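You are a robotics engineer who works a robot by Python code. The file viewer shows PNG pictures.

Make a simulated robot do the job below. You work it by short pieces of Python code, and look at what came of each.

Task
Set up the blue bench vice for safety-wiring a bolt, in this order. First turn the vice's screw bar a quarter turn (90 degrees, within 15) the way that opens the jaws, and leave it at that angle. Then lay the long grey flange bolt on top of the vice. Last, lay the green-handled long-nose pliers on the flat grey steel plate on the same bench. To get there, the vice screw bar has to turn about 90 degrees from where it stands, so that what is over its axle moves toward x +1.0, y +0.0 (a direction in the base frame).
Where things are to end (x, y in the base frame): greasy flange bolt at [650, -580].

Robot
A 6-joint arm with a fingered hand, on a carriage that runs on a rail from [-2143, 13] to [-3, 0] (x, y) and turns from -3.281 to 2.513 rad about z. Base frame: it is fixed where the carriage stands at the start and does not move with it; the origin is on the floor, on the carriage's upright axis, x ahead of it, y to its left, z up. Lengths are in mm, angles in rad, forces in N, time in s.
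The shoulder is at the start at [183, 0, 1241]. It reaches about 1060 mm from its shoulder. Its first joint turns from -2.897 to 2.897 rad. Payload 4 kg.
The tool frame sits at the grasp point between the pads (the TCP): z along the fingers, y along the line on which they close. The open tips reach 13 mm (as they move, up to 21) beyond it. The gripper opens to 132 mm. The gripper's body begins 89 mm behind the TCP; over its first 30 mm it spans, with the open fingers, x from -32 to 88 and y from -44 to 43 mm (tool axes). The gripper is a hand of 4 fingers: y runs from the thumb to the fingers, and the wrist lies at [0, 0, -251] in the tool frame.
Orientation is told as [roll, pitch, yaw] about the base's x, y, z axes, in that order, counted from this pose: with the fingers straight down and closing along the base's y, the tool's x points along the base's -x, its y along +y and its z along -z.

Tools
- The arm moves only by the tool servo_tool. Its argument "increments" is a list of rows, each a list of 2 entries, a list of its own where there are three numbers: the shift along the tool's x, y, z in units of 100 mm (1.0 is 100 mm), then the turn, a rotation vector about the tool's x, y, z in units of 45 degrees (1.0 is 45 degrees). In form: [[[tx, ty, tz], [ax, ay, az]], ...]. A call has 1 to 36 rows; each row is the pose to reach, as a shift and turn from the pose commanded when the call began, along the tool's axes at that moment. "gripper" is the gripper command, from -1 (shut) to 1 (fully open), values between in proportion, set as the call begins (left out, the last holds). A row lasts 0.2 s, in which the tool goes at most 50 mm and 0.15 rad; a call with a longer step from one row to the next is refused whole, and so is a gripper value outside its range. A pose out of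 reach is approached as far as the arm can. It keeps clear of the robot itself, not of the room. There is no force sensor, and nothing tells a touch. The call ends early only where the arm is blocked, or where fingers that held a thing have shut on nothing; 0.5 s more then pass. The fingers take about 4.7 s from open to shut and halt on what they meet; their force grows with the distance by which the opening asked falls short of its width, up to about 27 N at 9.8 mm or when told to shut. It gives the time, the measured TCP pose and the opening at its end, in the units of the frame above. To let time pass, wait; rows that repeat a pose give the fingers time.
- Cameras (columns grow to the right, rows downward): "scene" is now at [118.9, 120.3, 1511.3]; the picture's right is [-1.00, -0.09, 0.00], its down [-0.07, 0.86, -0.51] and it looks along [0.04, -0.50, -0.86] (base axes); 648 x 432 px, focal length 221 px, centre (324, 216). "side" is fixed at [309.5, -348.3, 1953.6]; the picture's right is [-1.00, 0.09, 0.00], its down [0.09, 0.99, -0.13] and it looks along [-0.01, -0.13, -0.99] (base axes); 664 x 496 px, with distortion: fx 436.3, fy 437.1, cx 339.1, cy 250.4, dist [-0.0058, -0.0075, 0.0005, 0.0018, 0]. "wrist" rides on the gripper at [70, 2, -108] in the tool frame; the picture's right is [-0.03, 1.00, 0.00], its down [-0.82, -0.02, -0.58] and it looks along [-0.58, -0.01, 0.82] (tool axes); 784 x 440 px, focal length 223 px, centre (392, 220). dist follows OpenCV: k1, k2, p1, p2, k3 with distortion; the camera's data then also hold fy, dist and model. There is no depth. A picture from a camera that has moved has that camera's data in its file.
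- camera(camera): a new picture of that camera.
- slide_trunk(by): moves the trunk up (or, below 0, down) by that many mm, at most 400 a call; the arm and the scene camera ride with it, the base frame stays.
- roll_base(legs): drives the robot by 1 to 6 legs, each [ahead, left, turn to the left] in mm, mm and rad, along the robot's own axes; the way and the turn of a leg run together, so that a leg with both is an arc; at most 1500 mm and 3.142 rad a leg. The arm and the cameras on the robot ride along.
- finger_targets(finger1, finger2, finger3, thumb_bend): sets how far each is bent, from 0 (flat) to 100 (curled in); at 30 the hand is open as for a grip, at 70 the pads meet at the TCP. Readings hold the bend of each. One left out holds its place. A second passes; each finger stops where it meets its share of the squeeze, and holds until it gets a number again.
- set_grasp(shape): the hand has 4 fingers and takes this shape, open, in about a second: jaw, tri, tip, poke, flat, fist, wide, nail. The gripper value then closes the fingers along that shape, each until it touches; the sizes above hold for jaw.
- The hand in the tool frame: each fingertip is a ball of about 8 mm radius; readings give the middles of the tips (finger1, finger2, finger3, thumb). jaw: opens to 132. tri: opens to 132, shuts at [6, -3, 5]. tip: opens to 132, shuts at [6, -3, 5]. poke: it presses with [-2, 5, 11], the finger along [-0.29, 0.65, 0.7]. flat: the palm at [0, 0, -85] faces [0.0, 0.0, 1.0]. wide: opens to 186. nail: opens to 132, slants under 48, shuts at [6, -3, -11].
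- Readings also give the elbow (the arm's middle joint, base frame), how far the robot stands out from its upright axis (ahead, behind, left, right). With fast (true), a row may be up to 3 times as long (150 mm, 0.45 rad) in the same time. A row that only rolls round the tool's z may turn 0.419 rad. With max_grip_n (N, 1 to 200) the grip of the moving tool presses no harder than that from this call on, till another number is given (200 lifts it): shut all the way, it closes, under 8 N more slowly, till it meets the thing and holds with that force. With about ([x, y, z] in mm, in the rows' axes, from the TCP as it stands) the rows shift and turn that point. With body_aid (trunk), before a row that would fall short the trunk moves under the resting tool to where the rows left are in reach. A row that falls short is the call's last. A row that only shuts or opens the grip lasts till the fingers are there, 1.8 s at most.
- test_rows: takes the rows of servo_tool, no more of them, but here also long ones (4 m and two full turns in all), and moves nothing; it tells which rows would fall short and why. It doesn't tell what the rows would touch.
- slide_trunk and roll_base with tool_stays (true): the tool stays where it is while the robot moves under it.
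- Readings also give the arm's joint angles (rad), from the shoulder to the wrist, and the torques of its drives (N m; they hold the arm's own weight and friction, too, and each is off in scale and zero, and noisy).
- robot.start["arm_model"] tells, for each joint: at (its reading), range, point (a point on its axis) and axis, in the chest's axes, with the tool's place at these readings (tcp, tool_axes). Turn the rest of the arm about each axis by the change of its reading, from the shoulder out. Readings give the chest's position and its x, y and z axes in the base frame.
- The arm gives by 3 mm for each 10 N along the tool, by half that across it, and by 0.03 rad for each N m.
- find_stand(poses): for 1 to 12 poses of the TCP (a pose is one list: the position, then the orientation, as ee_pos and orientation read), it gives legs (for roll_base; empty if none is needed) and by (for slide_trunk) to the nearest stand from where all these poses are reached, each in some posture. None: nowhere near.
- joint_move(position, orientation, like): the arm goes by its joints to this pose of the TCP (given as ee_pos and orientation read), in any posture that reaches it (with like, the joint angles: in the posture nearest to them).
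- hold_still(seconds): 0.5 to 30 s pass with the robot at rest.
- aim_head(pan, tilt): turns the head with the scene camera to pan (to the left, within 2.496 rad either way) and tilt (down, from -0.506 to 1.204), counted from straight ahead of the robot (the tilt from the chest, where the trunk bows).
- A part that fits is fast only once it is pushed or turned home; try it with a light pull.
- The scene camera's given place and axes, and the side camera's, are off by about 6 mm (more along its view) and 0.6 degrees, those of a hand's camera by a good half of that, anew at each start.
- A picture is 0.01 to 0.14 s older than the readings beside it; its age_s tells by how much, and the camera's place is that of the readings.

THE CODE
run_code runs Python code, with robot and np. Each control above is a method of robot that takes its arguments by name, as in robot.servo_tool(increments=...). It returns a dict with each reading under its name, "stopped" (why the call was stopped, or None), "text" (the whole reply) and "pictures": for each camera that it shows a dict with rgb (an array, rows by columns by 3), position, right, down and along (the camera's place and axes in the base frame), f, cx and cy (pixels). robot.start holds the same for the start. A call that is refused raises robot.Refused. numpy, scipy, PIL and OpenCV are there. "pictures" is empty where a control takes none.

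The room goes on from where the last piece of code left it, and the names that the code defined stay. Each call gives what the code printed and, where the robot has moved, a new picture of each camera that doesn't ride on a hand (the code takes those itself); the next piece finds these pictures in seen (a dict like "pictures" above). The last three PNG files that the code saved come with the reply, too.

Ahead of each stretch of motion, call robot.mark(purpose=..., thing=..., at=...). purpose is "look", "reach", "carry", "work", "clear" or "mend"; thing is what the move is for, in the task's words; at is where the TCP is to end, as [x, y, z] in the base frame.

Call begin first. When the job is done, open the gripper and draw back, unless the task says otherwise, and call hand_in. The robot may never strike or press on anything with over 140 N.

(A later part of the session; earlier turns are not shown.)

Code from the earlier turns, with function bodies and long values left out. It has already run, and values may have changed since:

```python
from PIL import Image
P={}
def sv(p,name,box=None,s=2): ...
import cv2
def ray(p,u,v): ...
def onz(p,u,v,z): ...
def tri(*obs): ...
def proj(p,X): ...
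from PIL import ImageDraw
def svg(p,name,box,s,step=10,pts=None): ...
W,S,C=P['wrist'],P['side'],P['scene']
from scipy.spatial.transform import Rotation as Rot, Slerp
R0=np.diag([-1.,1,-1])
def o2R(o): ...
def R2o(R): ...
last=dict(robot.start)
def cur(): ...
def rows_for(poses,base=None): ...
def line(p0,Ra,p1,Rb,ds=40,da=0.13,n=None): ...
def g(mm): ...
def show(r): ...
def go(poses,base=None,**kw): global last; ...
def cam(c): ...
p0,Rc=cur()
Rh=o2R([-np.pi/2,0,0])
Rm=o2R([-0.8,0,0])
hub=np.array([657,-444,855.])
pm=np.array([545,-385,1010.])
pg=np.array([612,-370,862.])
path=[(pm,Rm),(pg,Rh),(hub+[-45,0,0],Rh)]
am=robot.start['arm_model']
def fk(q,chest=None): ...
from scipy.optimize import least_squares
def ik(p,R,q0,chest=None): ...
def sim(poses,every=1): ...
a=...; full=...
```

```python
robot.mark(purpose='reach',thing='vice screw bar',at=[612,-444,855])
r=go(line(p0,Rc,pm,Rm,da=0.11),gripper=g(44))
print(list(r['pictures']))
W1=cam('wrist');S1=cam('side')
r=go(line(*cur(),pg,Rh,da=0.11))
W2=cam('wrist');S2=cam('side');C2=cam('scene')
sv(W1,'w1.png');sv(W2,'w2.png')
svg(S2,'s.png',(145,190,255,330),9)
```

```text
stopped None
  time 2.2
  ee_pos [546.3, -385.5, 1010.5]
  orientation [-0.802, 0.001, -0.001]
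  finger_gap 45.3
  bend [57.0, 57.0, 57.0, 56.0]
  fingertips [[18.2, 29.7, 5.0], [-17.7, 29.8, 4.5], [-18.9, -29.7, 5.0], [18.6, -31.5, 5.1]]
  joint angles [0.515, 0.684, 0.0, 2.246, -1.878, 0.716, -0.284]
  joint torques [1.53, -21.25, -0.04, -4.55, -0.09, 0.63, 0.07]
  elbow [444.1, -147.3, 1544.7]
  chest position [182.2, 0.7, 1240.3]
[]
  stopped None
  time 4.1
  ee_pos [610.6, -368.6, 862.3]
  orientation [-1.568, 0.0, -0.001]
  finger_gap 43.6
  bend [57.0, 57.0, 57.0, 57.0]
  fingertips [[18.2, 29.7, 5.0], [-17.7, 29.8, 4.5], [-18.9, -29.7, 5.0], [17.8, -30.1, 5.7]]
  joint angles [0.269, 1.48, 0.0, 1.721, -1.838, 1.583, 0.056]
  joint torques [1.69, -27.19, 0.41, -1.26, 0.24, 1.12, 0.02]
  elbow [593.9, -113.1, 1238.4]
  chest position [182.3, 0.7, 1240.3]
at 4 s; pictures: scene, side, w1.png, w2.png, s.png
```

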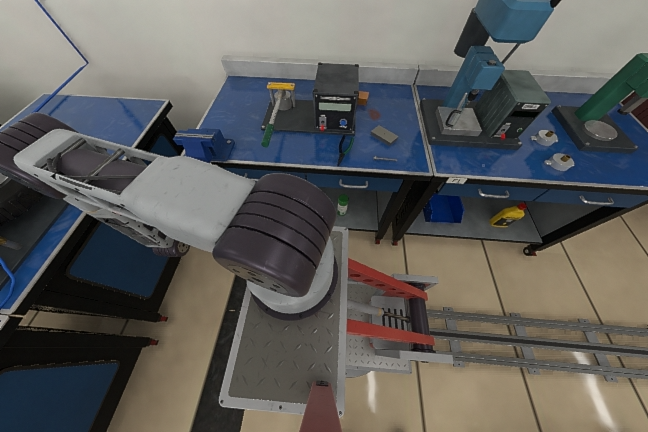

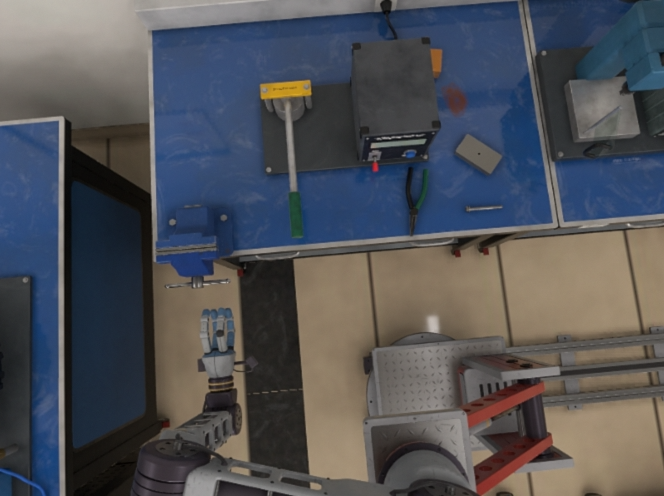

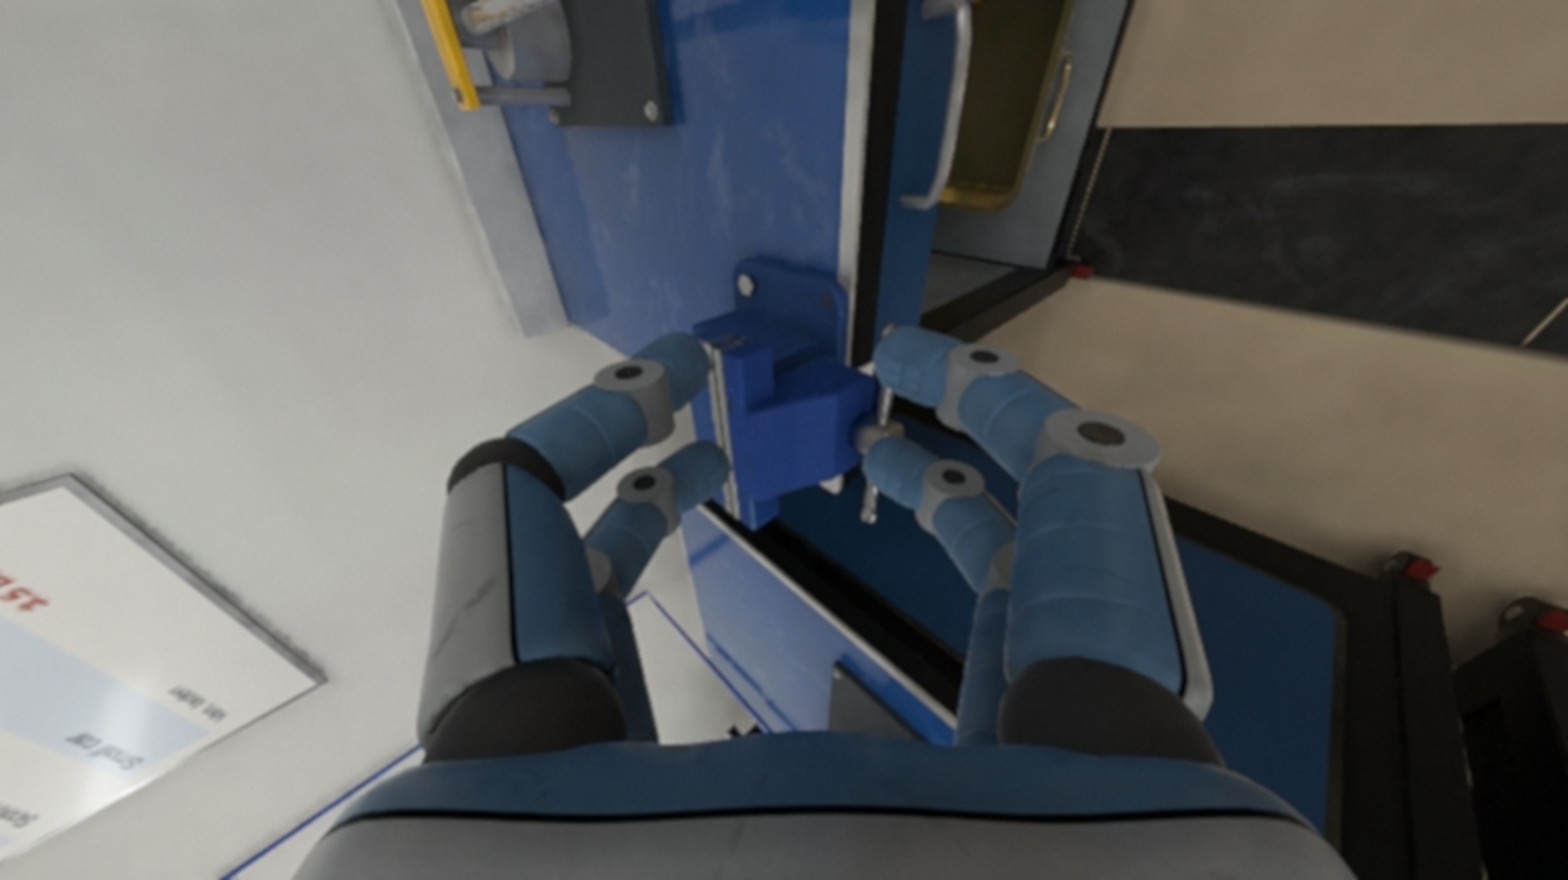

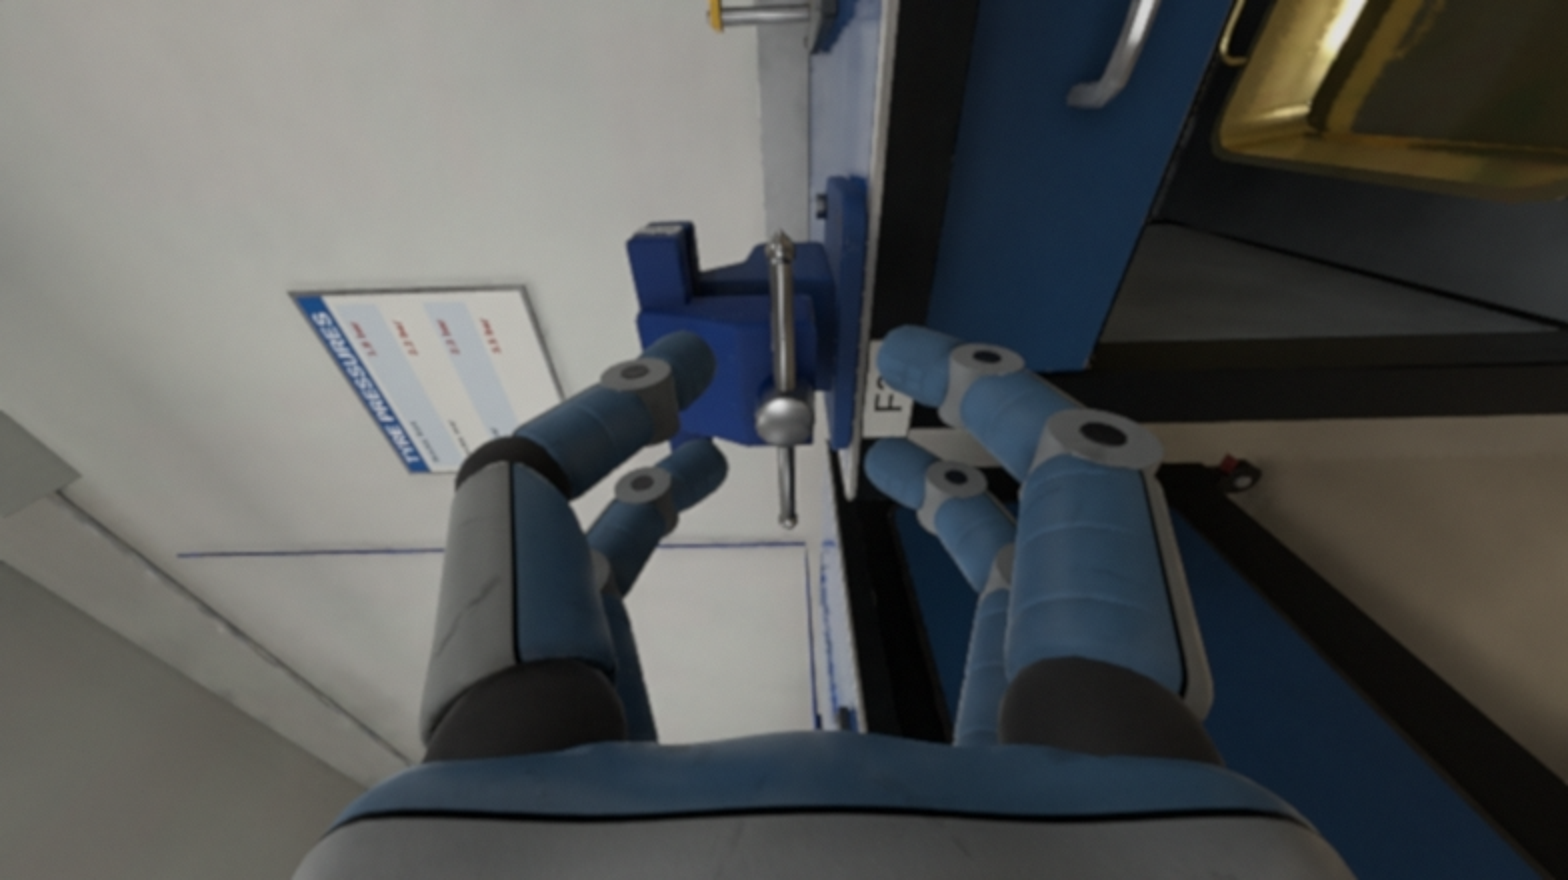

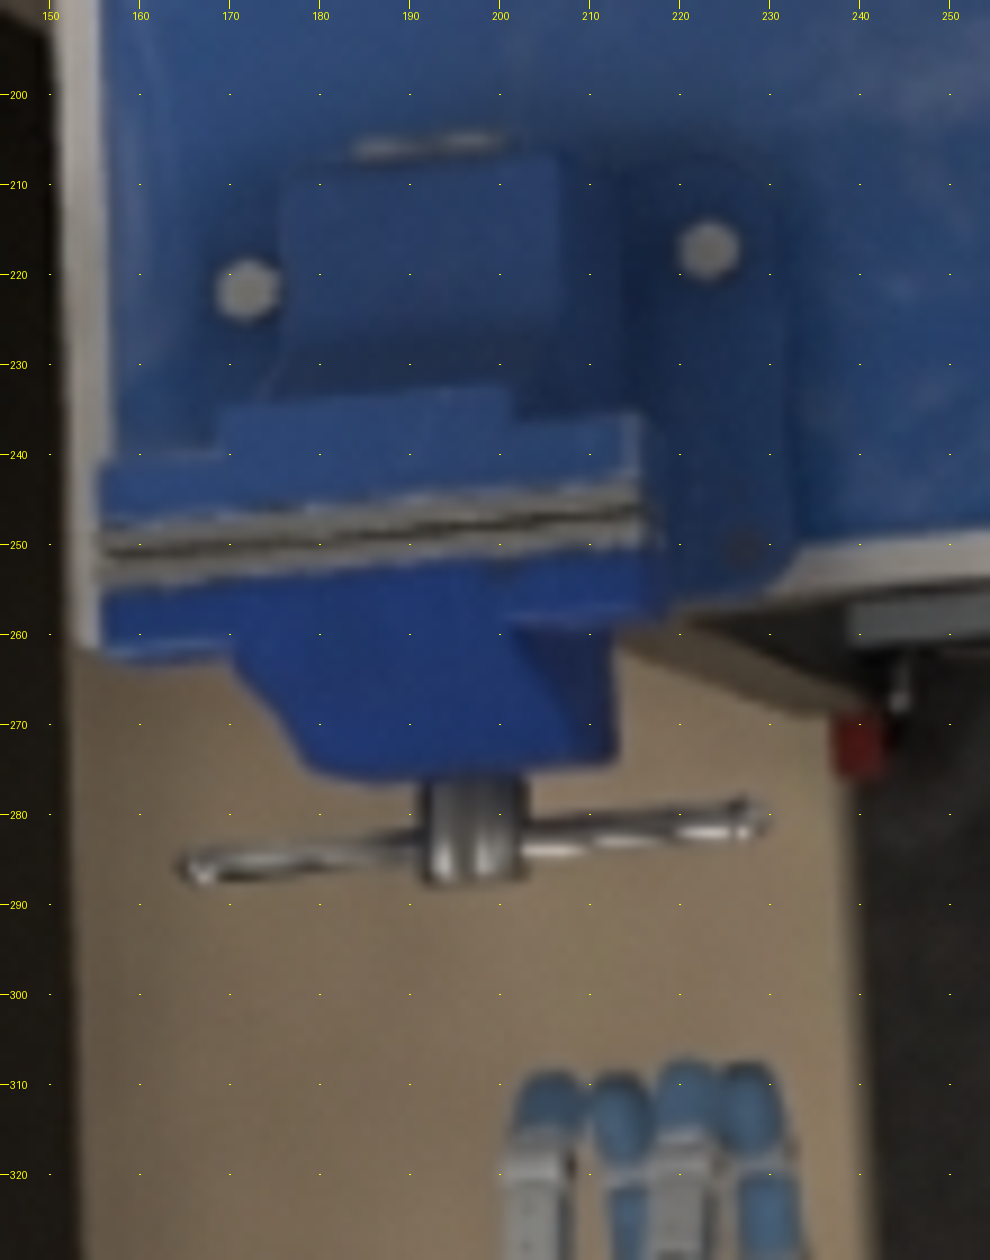

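```python
p,R=cur();L2=dict(last)
tips=[p+R@np.array(t) for t in last['fingertips']]
for t in tips: print(t.round(1),proj(S2,t).round(1),proj(W2,t).round(1))
print('+x end',tri((W,393.7,246.3),(S,167,286),(W2,393.6,260.3),(W1,434.3,258.3)),tri((W,393.7,246.3),(W2,393.6,260.3),(W1,434.3,258.3)))
print('-x end',tri((W,393,189),(S,227.5,280.5),(W2,389.5,123.5)),tri((W,393,189),(W2,389.5,123.5)))
print('base bolt',tri((W,314.5,189.3),(S,223.2,217.3),(W1,372.7,142.3)),tri((W,314.5,189.3),(W1,372.7,142.3),(W2,408.3,102.5)))
print('dark bolt',tri((W,236,128.7),(W1,325,55)))
svg(W2,'w2.png',(300,80,480,280),6,pts=tips)
svg(W1,'w1.png',(320,110,480,280),7)
svg(S2,'s.png',(155,265,265,380),9,pts=tips)
```

```text
[ 592.4 -373.5  832.6] [227.8 308.8] [445.8 177.3]
[ 628.3 -373.   832.5] [213.8 310.3] [439.6 230.6]
[ 629.5 -373.7  892. ] [206.3 310.1] [345.7 233.4]
[ 592.8 -374.4  892.4] [221.3 308.4] [335.4 180. ]
+x end (array([ 731.4, -446. ,  864.3]), [0.5, 3.3, 3.0, 1.3]) (array([ 731.4, -447.3,  864. ]), [1.3, 2.1, 1.1])
-x end (array([ 579.6, -443.6,  862.6]), [1.6, 1.9, 0.6]) (array([ 578.7, -444.3,  862.6]), [0.6, 0.6])
base bolt (array([ 587.2, -611.4,  840.1]), [1.9, 2.1, 0.3]) (array([ 587.6, -614. ,  837.8]), [0.2, 0.4, 0.2])
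dark bolt (array([ 461.7, -733.2,  833.2]), [0.5, 0.5])
at 4 s; pictures: w2.png, w1.png, s.png
```

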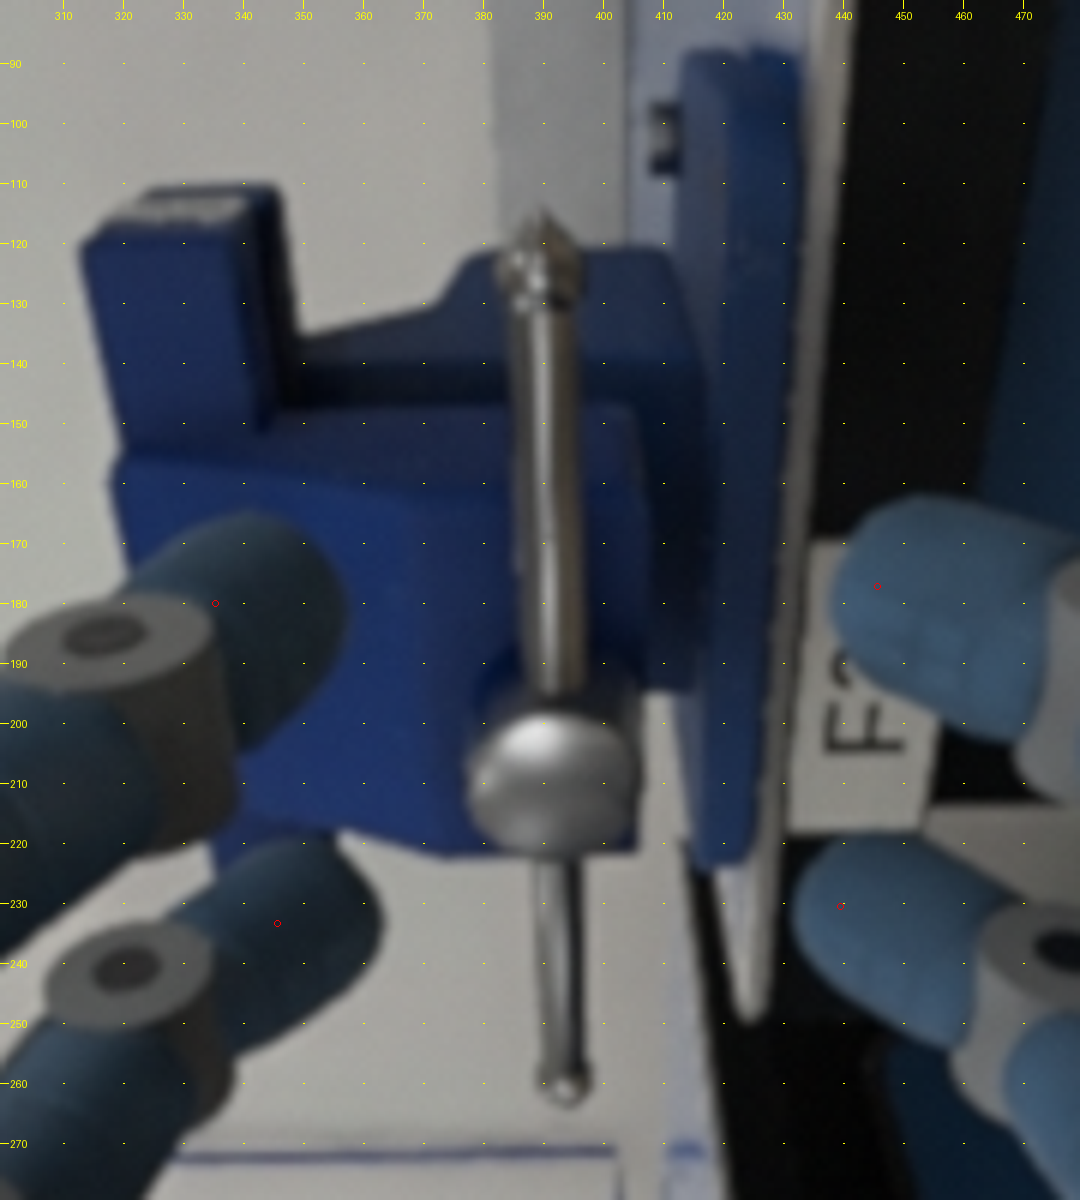

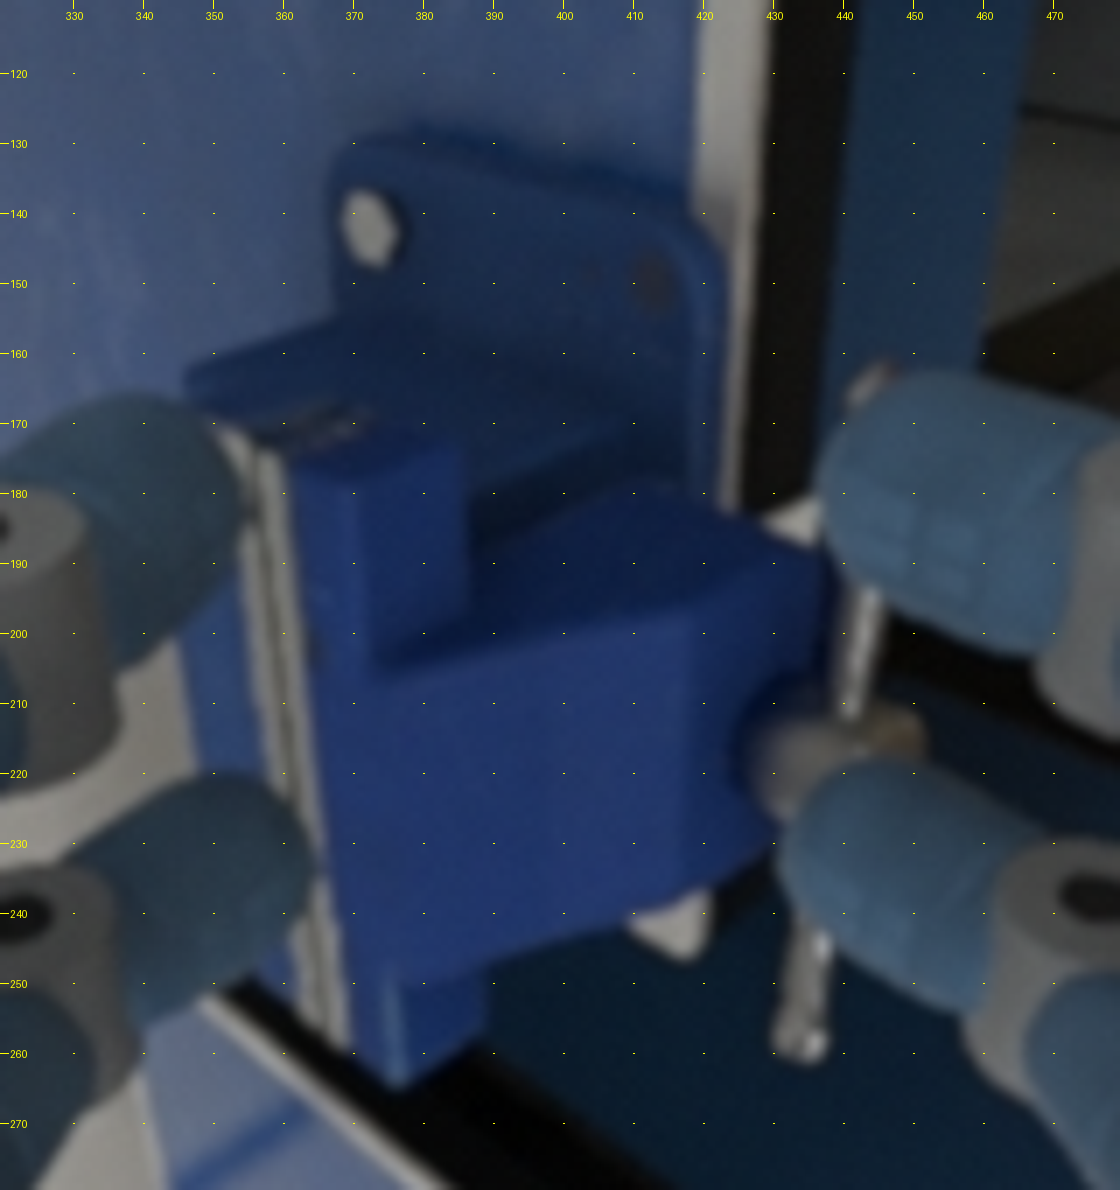

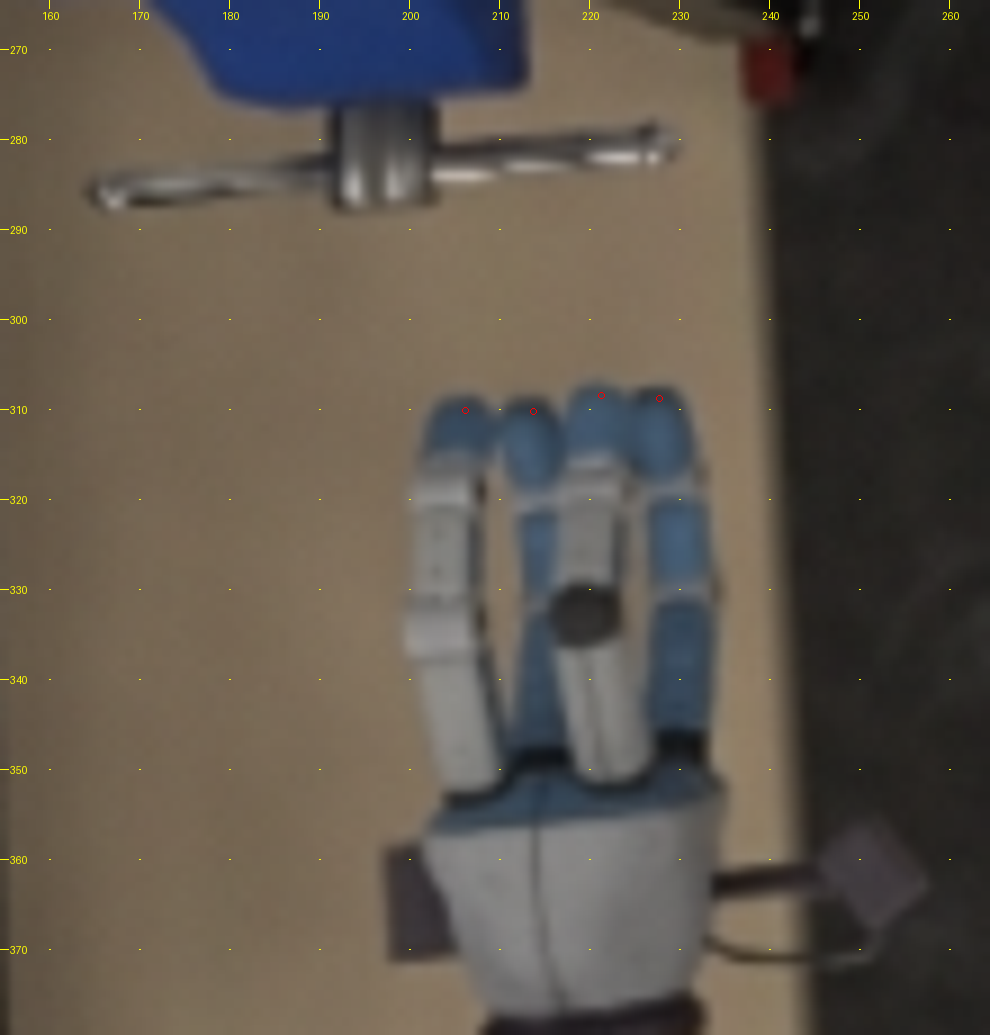

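```python
def corr(p,x):
    A=np.array([p['right'],p['down'],p['along']]).T
    U,_,Vt=np.linalg.svd(A);A=U@Vt
    B=A@Rot.from_rotvec(x[3:]).as_matrix()
    q=dict(p);q['position']=np.array(p['position'])+A@x[:3];q['right'],q['down'],q['along']=B.T;return q
views={'W':(W,'w'),'W1':(W1,'w'),'W2':(W2,'w'),'S':(S,'s'),'C':(C,'c')}
feat={
'bar+':{'W':(393.7,246.3),'S':(167,286),'W2':(393.6,260),'W1':(434,258)},
'bar-':{'W':(393,189.5),'S':(227.5,280.5),'W2':(389.3,124.5)},
'bb':{'W':(314.5,189.3),'S':(223.2,217.3),'W1':(372.3,142.2),'W2':(407.7,102.5)},
'db':{'W':(236,128.5),'W1':(325,55),'S':(268,169.2)},
'jaw+':{'W':(358.7,269.8),'S':(155.5,251),'W1':(366,258)},
'jaw-':{'W':(350.3,213.2),'S':(215.7,246.2),'W1':(355.7,173)},
'rust':{'W':(355.5,185),'S':(227,250.7),'W1':(412.7,150.3)},
'yb':{'W':(73.5,136.3),'S':(264.3,89.3)},
'corner':{'W':(127,248.5),'S':(151.5,29.7),'W1':(284.5,161)},
'hole':{'C':(384,133.1),'S':(478.5,153.3)},
'db2':{'C':(352.6,131.7),'S':(425,156.4)},
'ptip':{'C':(337.6,165.2),'S':(410.8,235.5)},
}
known=[('W2',tips[0],(453,177.5)),('W2',tips[1],(444.7,231)),('W2',tips[2],(351,232.3)),('W2',tips[3],(342.5,180)),
('S',tips[0],(227.5,310.6)),('S',tips[1],(213.3,311.8)),('S',tips[2],(205.8,311.9)),('S',tips[3],(220.9,310.4))]
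def BA(verbose=True):
    names=list(feat);vn=list(views)
    X0=[tri(*[(views[v][0],*uv) for v,uv in feat[n].items()])[0] for n in names]
    ci={'w':0,'s':1,'c':2}
    sig=np.r_[[3,3,4],[.005]*3,[5,5,8],[.009]*3,[5,5,8],[.009]*3]
    sv_=np.tile(np.r_[[.4]*3,[.0015]*3],len(vn));n0=18+6*len(vn)
    def cams(x): return {v:corr(corr(views[v][0],x[6*ci[views[v][1]]:6*ci[views[v][1]]+6]),x[18+6*i:24+6*i]) for i,v in enumerate(vn)}
    def f(x):
        cs=cams(x);res=[x[:18]/sig,x[18:n0]/sv_]
        for i,n in enumerate(names):
            for v,uv in feat[n].items(): res.append((proj(cs[v],x[n0+3*i:n0+3+3*i])-uv)/0.5)
        for v,X,uv in known: res.append((proj(cs[v],X)-uv)/(1.3 if v[0]=='W' else .7))
        return np.concatenate(res)
    s=least_squares(f,np.r_[np.zeros(n0),np.ravel(X0)],x_scale=np.r_[sig,sv_,np.ones(3*len(names))],loss='soft_l1')
    cs=cams(s.x);X={n:s.x[n0+3*i:n0+3+3*i] for i,n in enumerate(names)}
    if verbose:
        print(s.cost,s.x[:18].reshape(3,6).round(4))
        for n in names: print(n,X[n].round(1),{v:(proj(cs[v],X[n])-uv).round(1).tolist() for v,uv in feat[n].items()})
        print([(proj(cs[v],Xk)-uv).round(1).tolist() for v,Xk,uv in known])
    return s.x[:18].reshape(3,6),cs,X
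np.set_printoptions(suppress=True)
cal,cs,X=BA()
def ony(p,u,v,y):
    o,d=ray(p,u,v); return o+d*(y-o[1])/d[1]
hub=(X['bar+']+X['bar-'])/2;print('hub',hub)
print('front face',onz(cs['S'],212.5,274,hub[2]-10),onz(cs['S'],197,275.7,hub[2]+15))
```

```text
9.688798760474231 [[-3.4745 -0.4286 -0.7189 -0.0037  0.0015 -0.0013]
 [-0.0772 -1.2488 -1.3039  0.0039  0.0004 -0.003 ]
 [ 1.7108 -0.1839 -2.513   0.0023  0.0117  0.0038]]
bar+ [ 731.7 -449.   866.5] {'W': [-0.1, -0.6], 'S': [-0.1, -0.8], 'W2': [-0.3, 0.3], 'W1': [0.2, -0.2]}
bar- [ 580.3 -447.1  866.6] {'W': [0.1, 0.4], 'S': [-0.2, 0.0], 'W2': [0.1, -0.2]}
bb [ 587.8 -615.2  841.8] {'W': [0.3, -0.1], 'S': [0.1, -0.2], 'W1': [-0.1, 0.3], 'W2': [0.1, -0.1]}
db [ 462.9 -735.1  835.6] {'W': [-0.1, 0.1], 'W1': [0.0, 0.1], 'S': [0.4, 0.1]}
jaw+ [ 726.1 -523.   946. ] {'W': [0.1, -0.1], 'S': [-0.7, 0.4], 'W1': [-0.2, -0.4]}
jaw- [ 583.4 -522.5  945. ] {'W': [-0.0, 0.3], 'S': [0.0, 0.1], 'W1': [0.1, -0.2]}
rust [ 584.  -527.7  835.4] {'W': [0.1, 0.4], 'S': [0.2, -0.3], 'W1': [0.1, -0.1]}
yb [ 445.8 -906.8  936.4] {'W': [-0.0, -0.0], 'S': [-0.1, 0.0]}
corner [  771.2 -1183.3   815.8] {'W': [-0.1, 0.1], 'S': [-0.0, 0.1], 'W1': [0.2, -0.1]}
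hole [ -95.1 -725.1  846.6] {'C': [0.1, -0.0], 'S': [-0.1, 0.0]}
db2 [  45.1 -731.7  839.2] {'C': [0.1, -0.0], 'S': [-0.1, 0.0]}
ptip [ 105.3 -524.1  835.1] {'C': [-0.1, 0.0], 'S': [0.1, -0.0]}
[[-1.0, 0.1], [0.1, -0.6], [0.4, 0.8], [-0.3, 0.1], [0.0, 0.0], [0.2, 0.3], [0.2, 0.1], [0.2, -0.1]]
hub [ 656.0052462  -448.03638282  866.54955786]
front face [ 619.19364498 -467.80727899  856.54955786] [ 650.57832629 -464.35239716  881.54955786]
at 4 s; pictures: none, as the robot has not moved
```

```python
hub=np.array([656,-448,866.5])
pgr=hub+[-44,2.5,0]
r=go(line(*cur(),pgr,Rh,ds=26))
W3=cam('wrist');L3=dict(last)
svg(corr(W3,cal[0]),'w.png',(280,80,520,320),5,pts=[X['bar+'],X['bar-'],hub])
S3=cam('side');svg(S3,'s.png',(155,245,265,360),9)
```

```text
stopped None
  time 5.3
  ee_pos [611.7, -446.0, 865.2]
  orientation [-1.572, 0.001, 0.004]
  finger_gap 43.6
  bend [57.0, 57.0, 57.0, 57.0]
  fingertips [[18.2, 29.7, 5.0], [-17.7, 29.8, 4.5], [-18.9, -29.7, 5.0], [17.8, -30.1, 5.7]]
  joint angles [0.428, 1.477, 0.0, 1.655, -2.004, 1.569, -0.01]
  joint torques [1.5, -27.5, -0.52, -3.24, 0.05, 1.25, 0.02]
  elbow [568.6, -175.5, 1241.3]
  chest position [182.4, 0.7, 1240.2]
at 5 s; pictures: scene, side, w.png, s.png
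```

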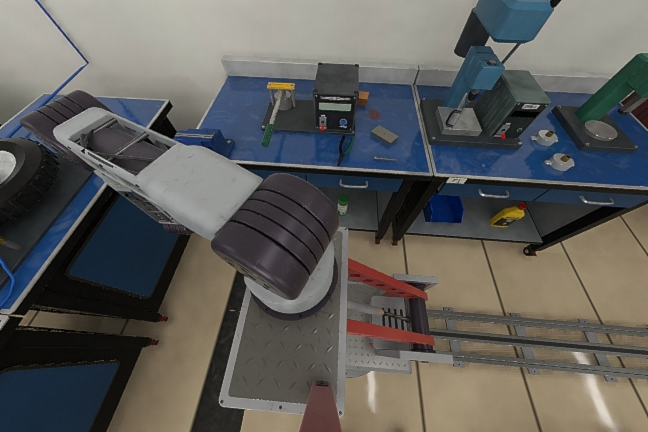

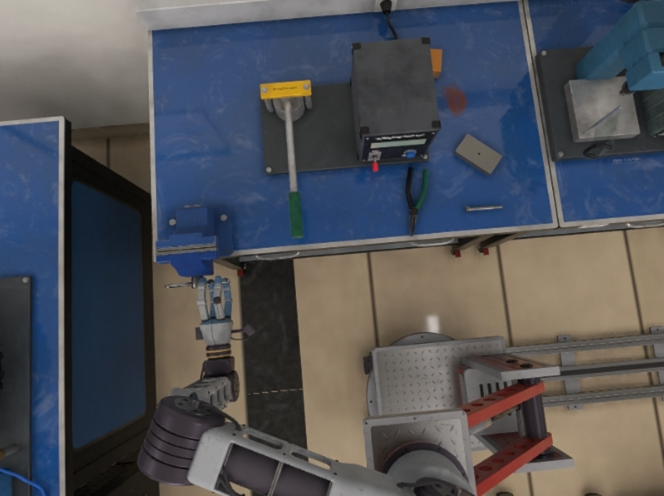

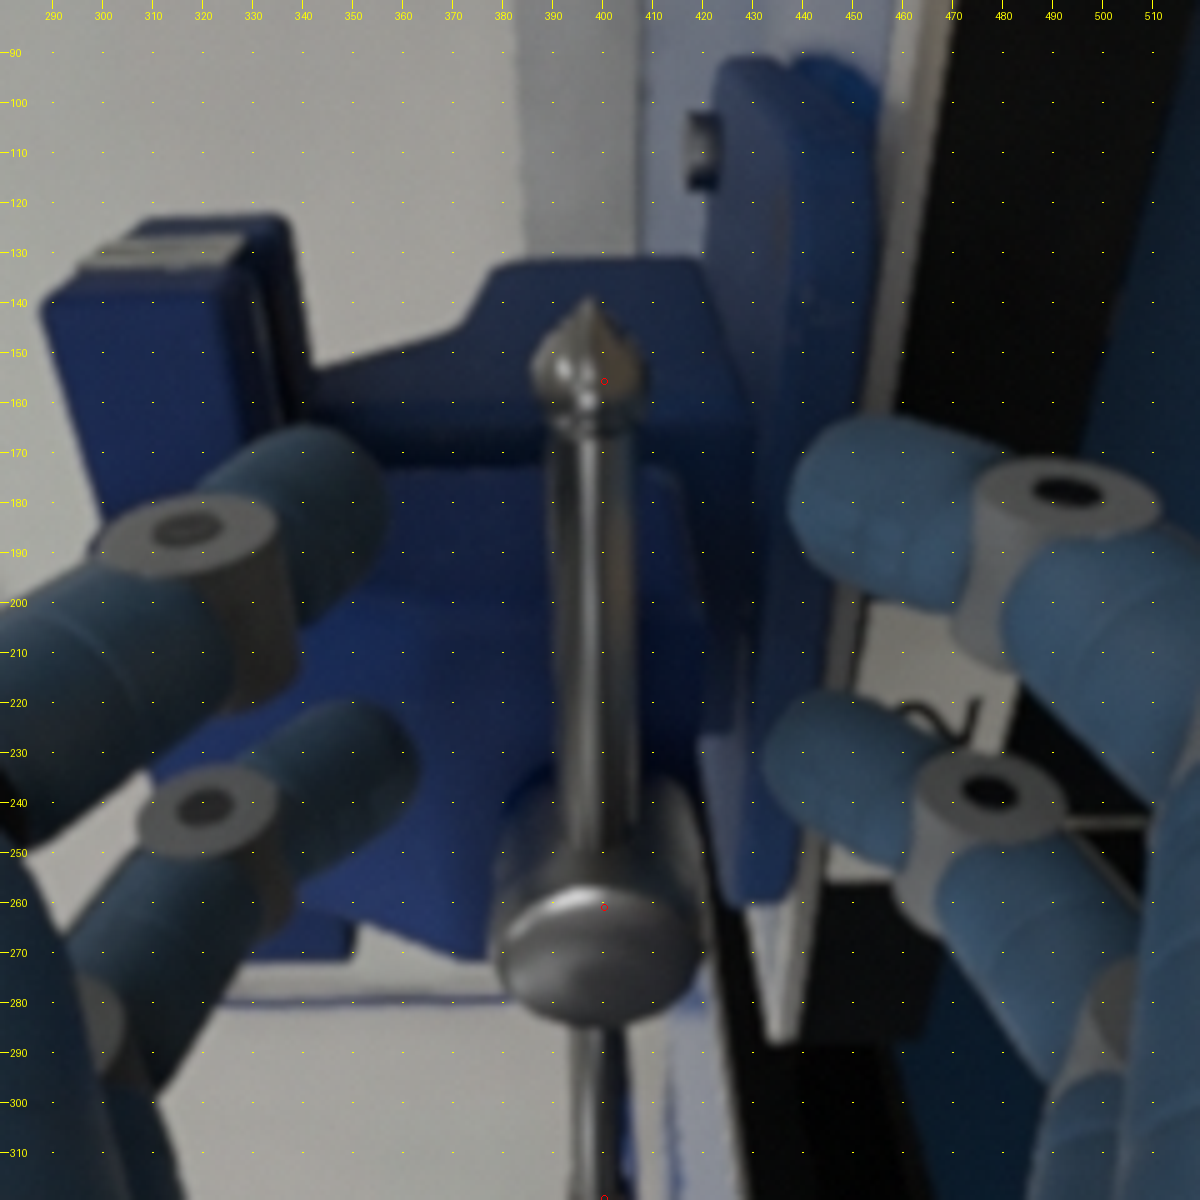

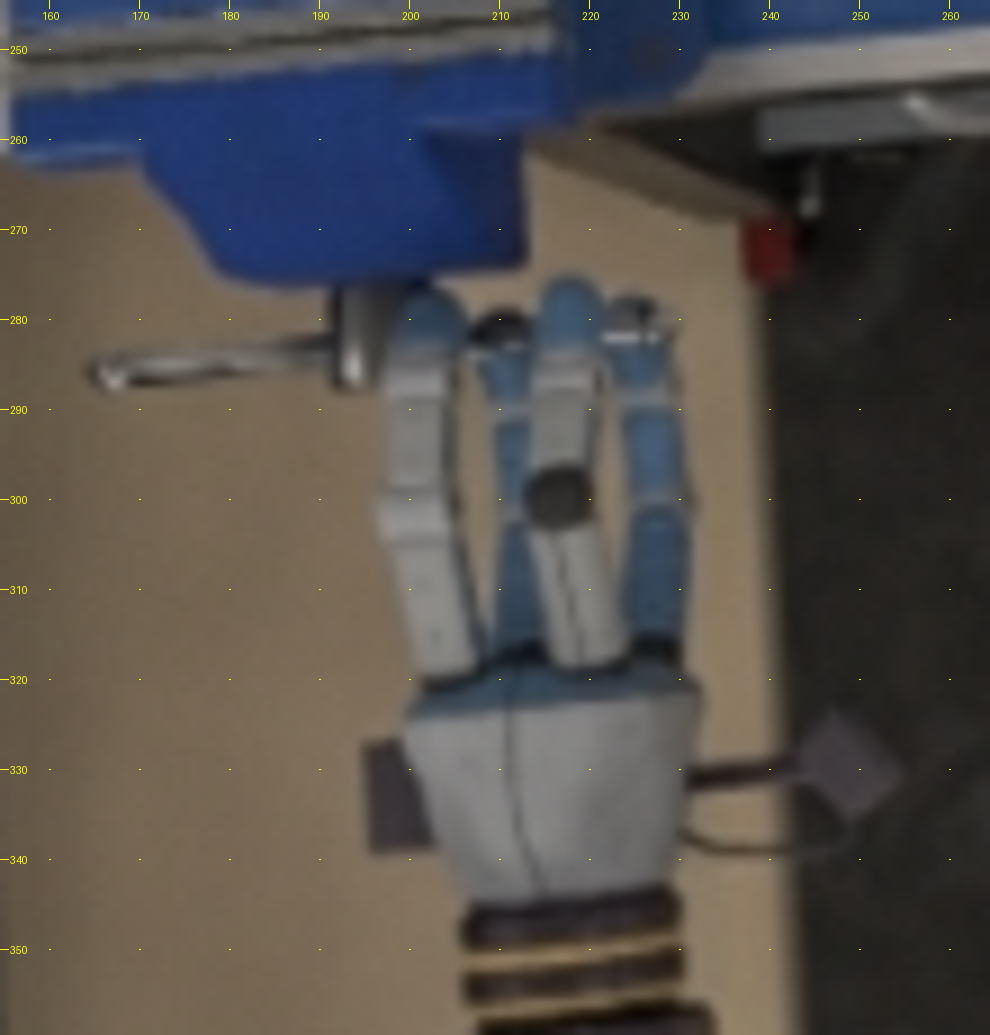

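```python
r=robot.servo_tool(increments=[[[0,0,0],[0,0,0]]],gripper=-1);last=r;show(r)
W4=cam('wrist');svg(W4,'w0.png',(280,80,520,320),4)
if 4<r['finger_gap']<14:
    hub=np.array([656,-448,866.])
    pb=np.array([612,-446,866.])
    arc=[]
    for a in np.linspace(0,90,14)[1:]:
        Ry=Rot.from_euler('y',a,degrees=True).as_matrix(); arc.append((hub+Ry@(pb-hub),Ry@Rh))
    robot.mark(purpose='work',thing='vice screw bar',at=arc[-1][0].round().tolist())
    r=go(arc,base=(pb,Rh))
    W5=cam('wrist');sv(W5,'w.png')
    S5=cam('side');svg(S5,'s.png',(145,225,265,360),8)
```

```text
stopped None
  time 8.1
  ee_pos [612.1, -449.6, 867.3]
  orientation [-1.572, 0.001, 0.004]
  finger_gap 5.6
  bend [70.0, 70.0, 70.0, 69.0]
  fingertips [[18.4, 9.3, 4.7], [-18.2, 10.0, 3.9], [-18.2, -7.6, 3.6], [18.2, -8.1, 4.2]]
  joint angles [0.431, 1.477, 0.0, 1.651, -2.007, 1.567, -0.012]
  joint torques [-0.46, -26.72, 0.89, -1.63, 0.03, 1.21, 0.11]
  elbow [572.0, -176.9, 1242.1]
  chest position [182.3, 0.5, 1240.2]
  stopped None
  time 11.2
  ee_pos [654.3, -447.7, 908.8]
  orientation [-0.673, 1.566, 0.897]
  finger_gap 5.6
  bend [70.0, 70.0, 70.0, 69.0]
  fingertips [[18.4, 9.3, 4.7], [-18.2, 10.0, 3.9], [-18.2, -7.6, 3.6], [18.2, -8.1, 4.2]]
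  joint angles [0.394, 1.391, 0.0, 1.627, -1.963, 1.52, -1.682]
  joint torques [-0.98, -32.35, -0.05, -5.52, -0.96, 2.79, -0.03]
  elbow [575.4, -163.6, 1278.1]
  chest position [182.3, 0.5, 1240.2]
at 11 s; pictures: scene, side, w0.png, w.png, s.png
```

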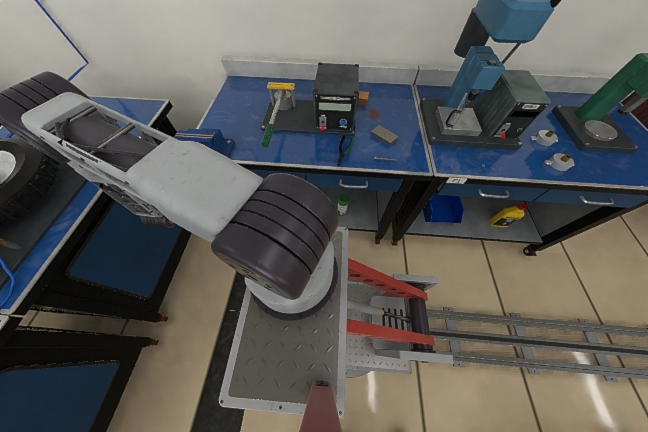

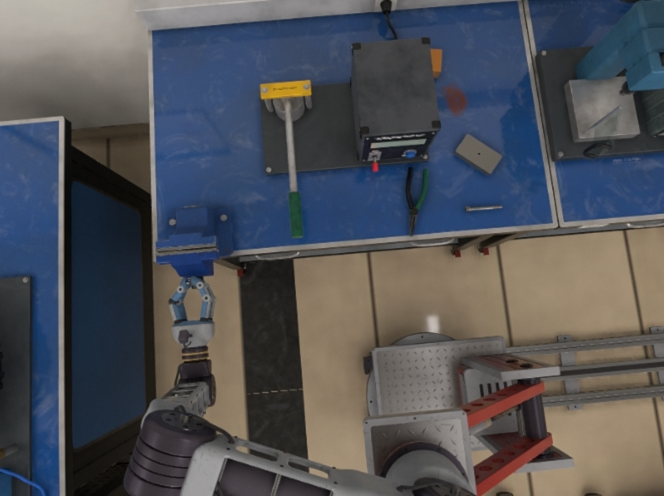

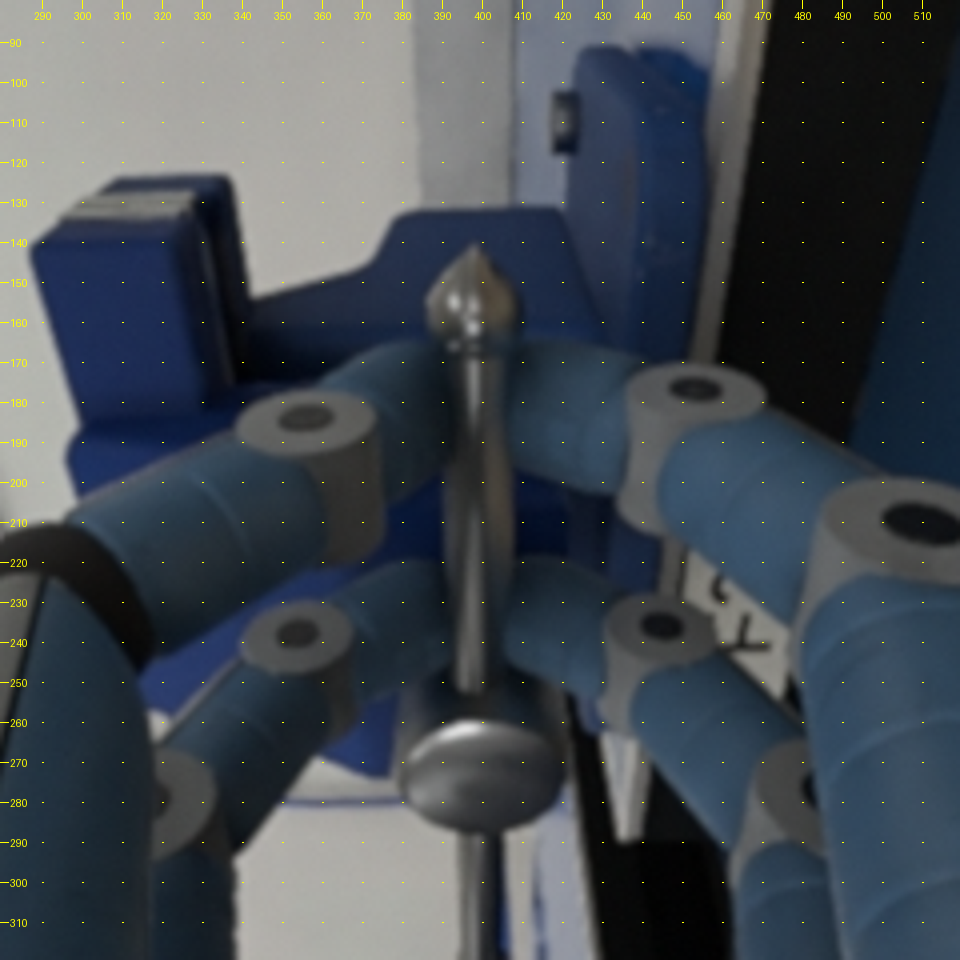

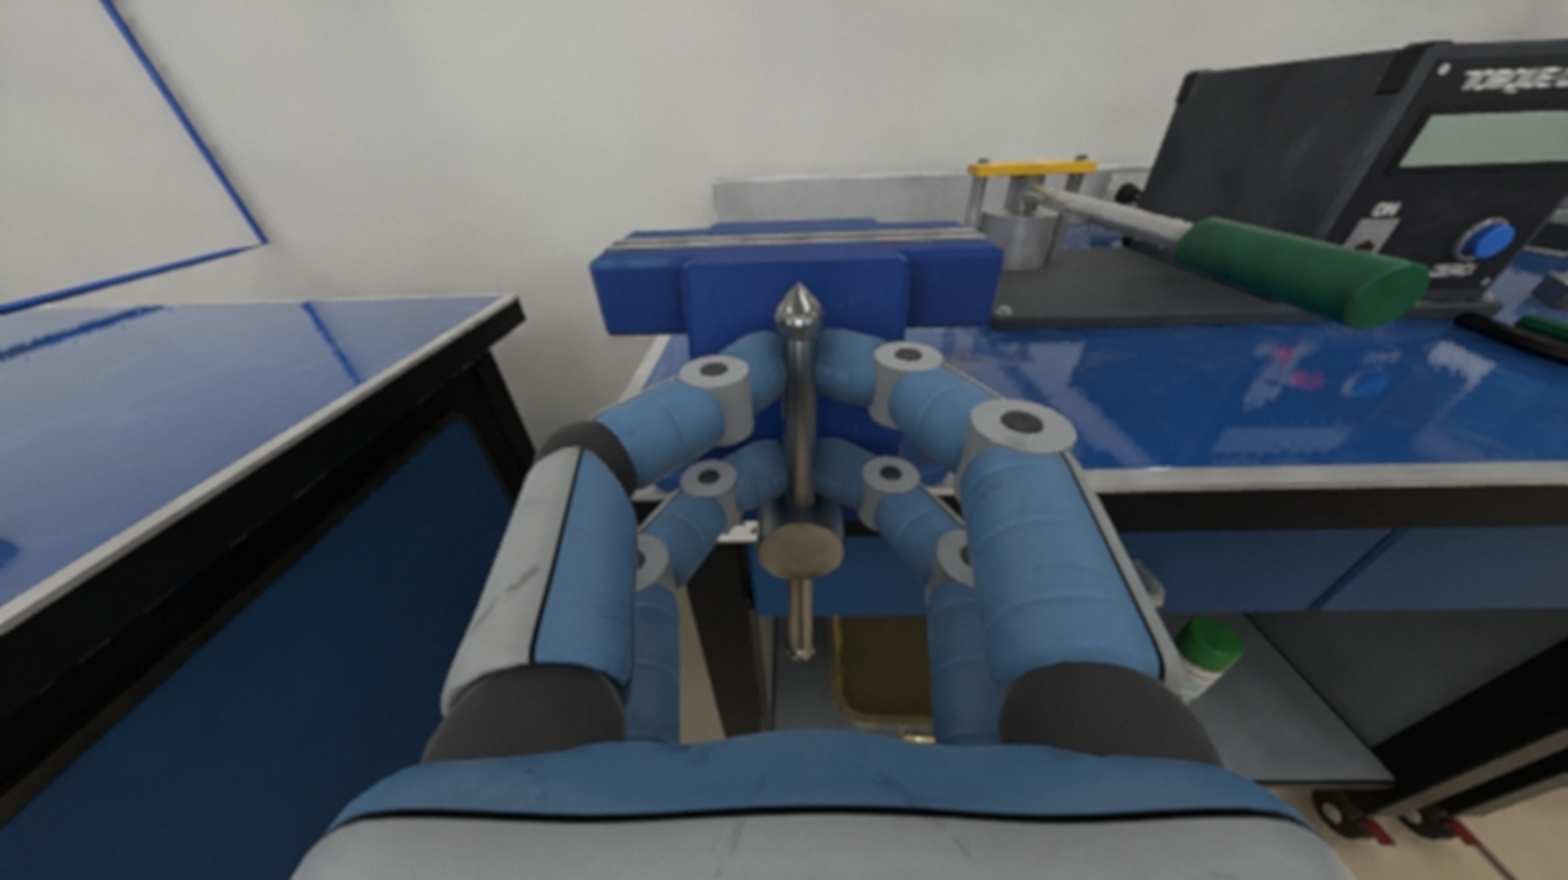

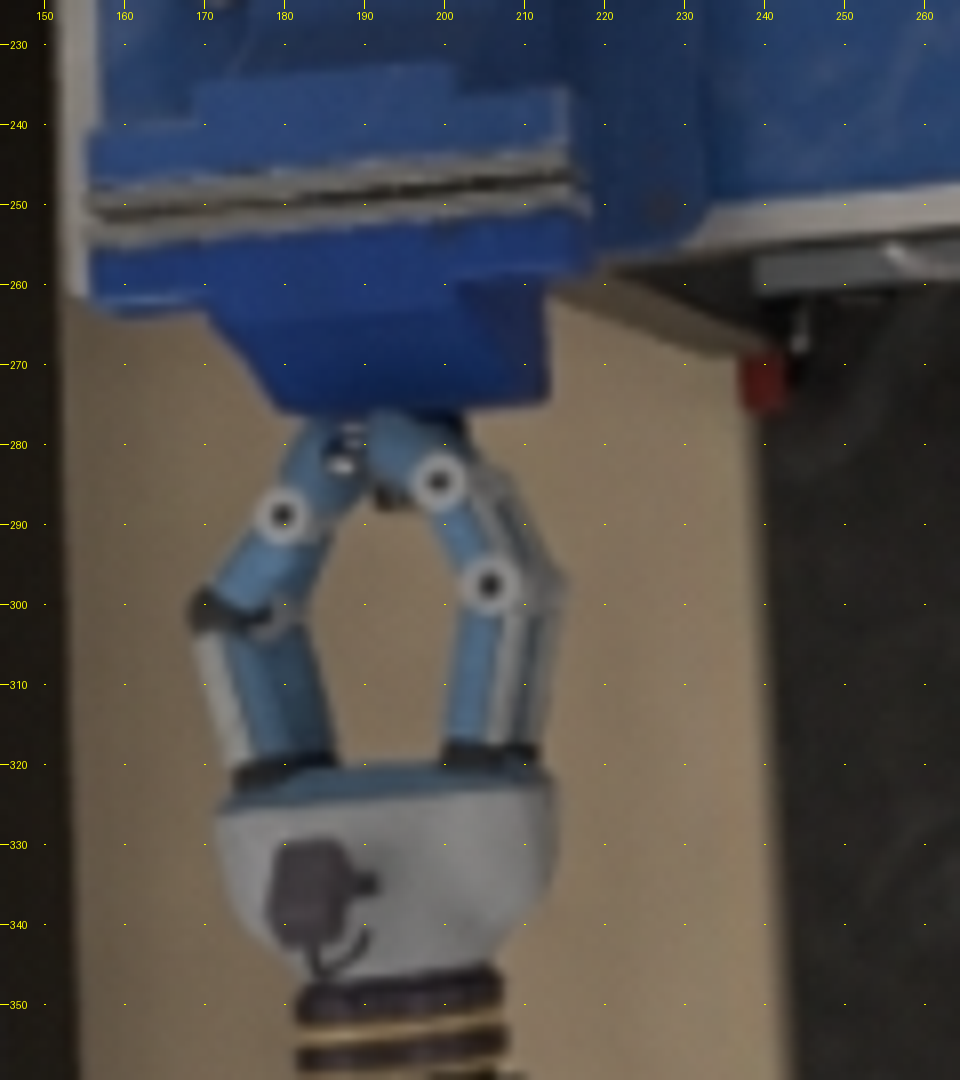

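```python
def onx(p,u,v,x):
    o,d=ray(p,u,v); return o+d*(x-o[0])/d[0]
W3c=corr(W3,cal[0]);Sc=cs['S'];Cc=cs['C'];W5c=corr(W5,cal[0])
print('bar now',ony(W5c,399.5,157.5,-447),ony(W5c,400.5,326,-447))
for uv in [(168.7,234.7),(201,232.2),(201.3,236.5),(215.5,235.3),(215.5,257.5),(155.5,261.5)]: print('top',onz(Sc,*uv,945.5).round(1))
for uv in [(342,153.5),(370.5,145.5),(378,133),(383,131.5),(419,131),(430,164)]: print('profile',onx(W3c,*uv,617.5).round(1))
for uv in [(349,135.5),(372,130),(378,122),(409,121)]: print('profile2',onx(cs['W2'],*uv,617.5).round(1))
print('anvil rear corner',tri((Sc,206.5,206.5),(cs['W'],301.5,212.5),(cs['W1'],346,162.5),(W3c,378.5,132.5)))
for uv in [(176,209),(206.5,206.5),(206.5,224.5),(176.5,227)]: print('anvil',onz(Sc,*uv,886).round(1))
for z in (820,826,832): print(z,'bolt',onz(Sc,465.3,208.7,z).round(1),onz(Sc,502,206.3,z).round(1))
svg(C2,'c.png',(165,115,245,175),14)
svg(S5,'s.png',(150,195,240,280),12)
im=np.clip((S5['rgb'].astype(float)-20)*2.2,0,255).astype(np.uint8);svg({'rgb':im},'s.png',(150,195,240,280),12)
im=np.clip((W['rgb'].astype(float)-10)*2.4,0,255).astype(np.uint8);svg({'rgb':im},'w.png',(290,170,400,280),10)
```

```text
bar now [ 654.46997661 -447.          941.90303901] [ 654.57163833 -447.          786.66402371]
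top [ 692.5 -559.9  945.5]
top [ 616.2 -558.9  945.5]
top [ 616.  -548.6  945.5]
top [ 582.5 -548.5  945.5]
top [ 585.2 -496.1  945.5]
top [ 725.6 -499.3  945.5]
profile [ 617.5 -560.9  922.5]
profile [ 617.5 -585.   895.4]
profile [ 617.5 -635.9  889.8]
profile [ 617.5 -642.8  883.6]
profile [ 617.5 -641.3  836.6]
profile [ 617.5 -528.4  837.8]
profile2 [ 617.5 -562.6  921.1]
profile2 [ 617.5 -588.5  892.9]
profile2 [ 617.5 -638.5  886.9]
profile2 [ 617.5 -640.   837.9]
anvil rear corner (array([ 616.3, -635. ,  888.5]), [0.5, 0.7, 1.1, 0.7])
anvil [ 694.3 -636.   886. ]
anvil [ 617.5 -635.5  886. ]
anvil [ 619.7 -589.5  886. ]
anvil [ 694.8 -590.   886. ]
820 bolt [ -49.5 -585.2  820. ] [-147.7 -583.   820. ]
826 bolt [ -47.6 -584.   826. ] [-145.2 -581.8  826. ]
832 bolt [ -45.7 -582.7  832. ] [-142.8 -580.5  832. ]
at 11 s; pictures: c.png, s.png, w.png
```

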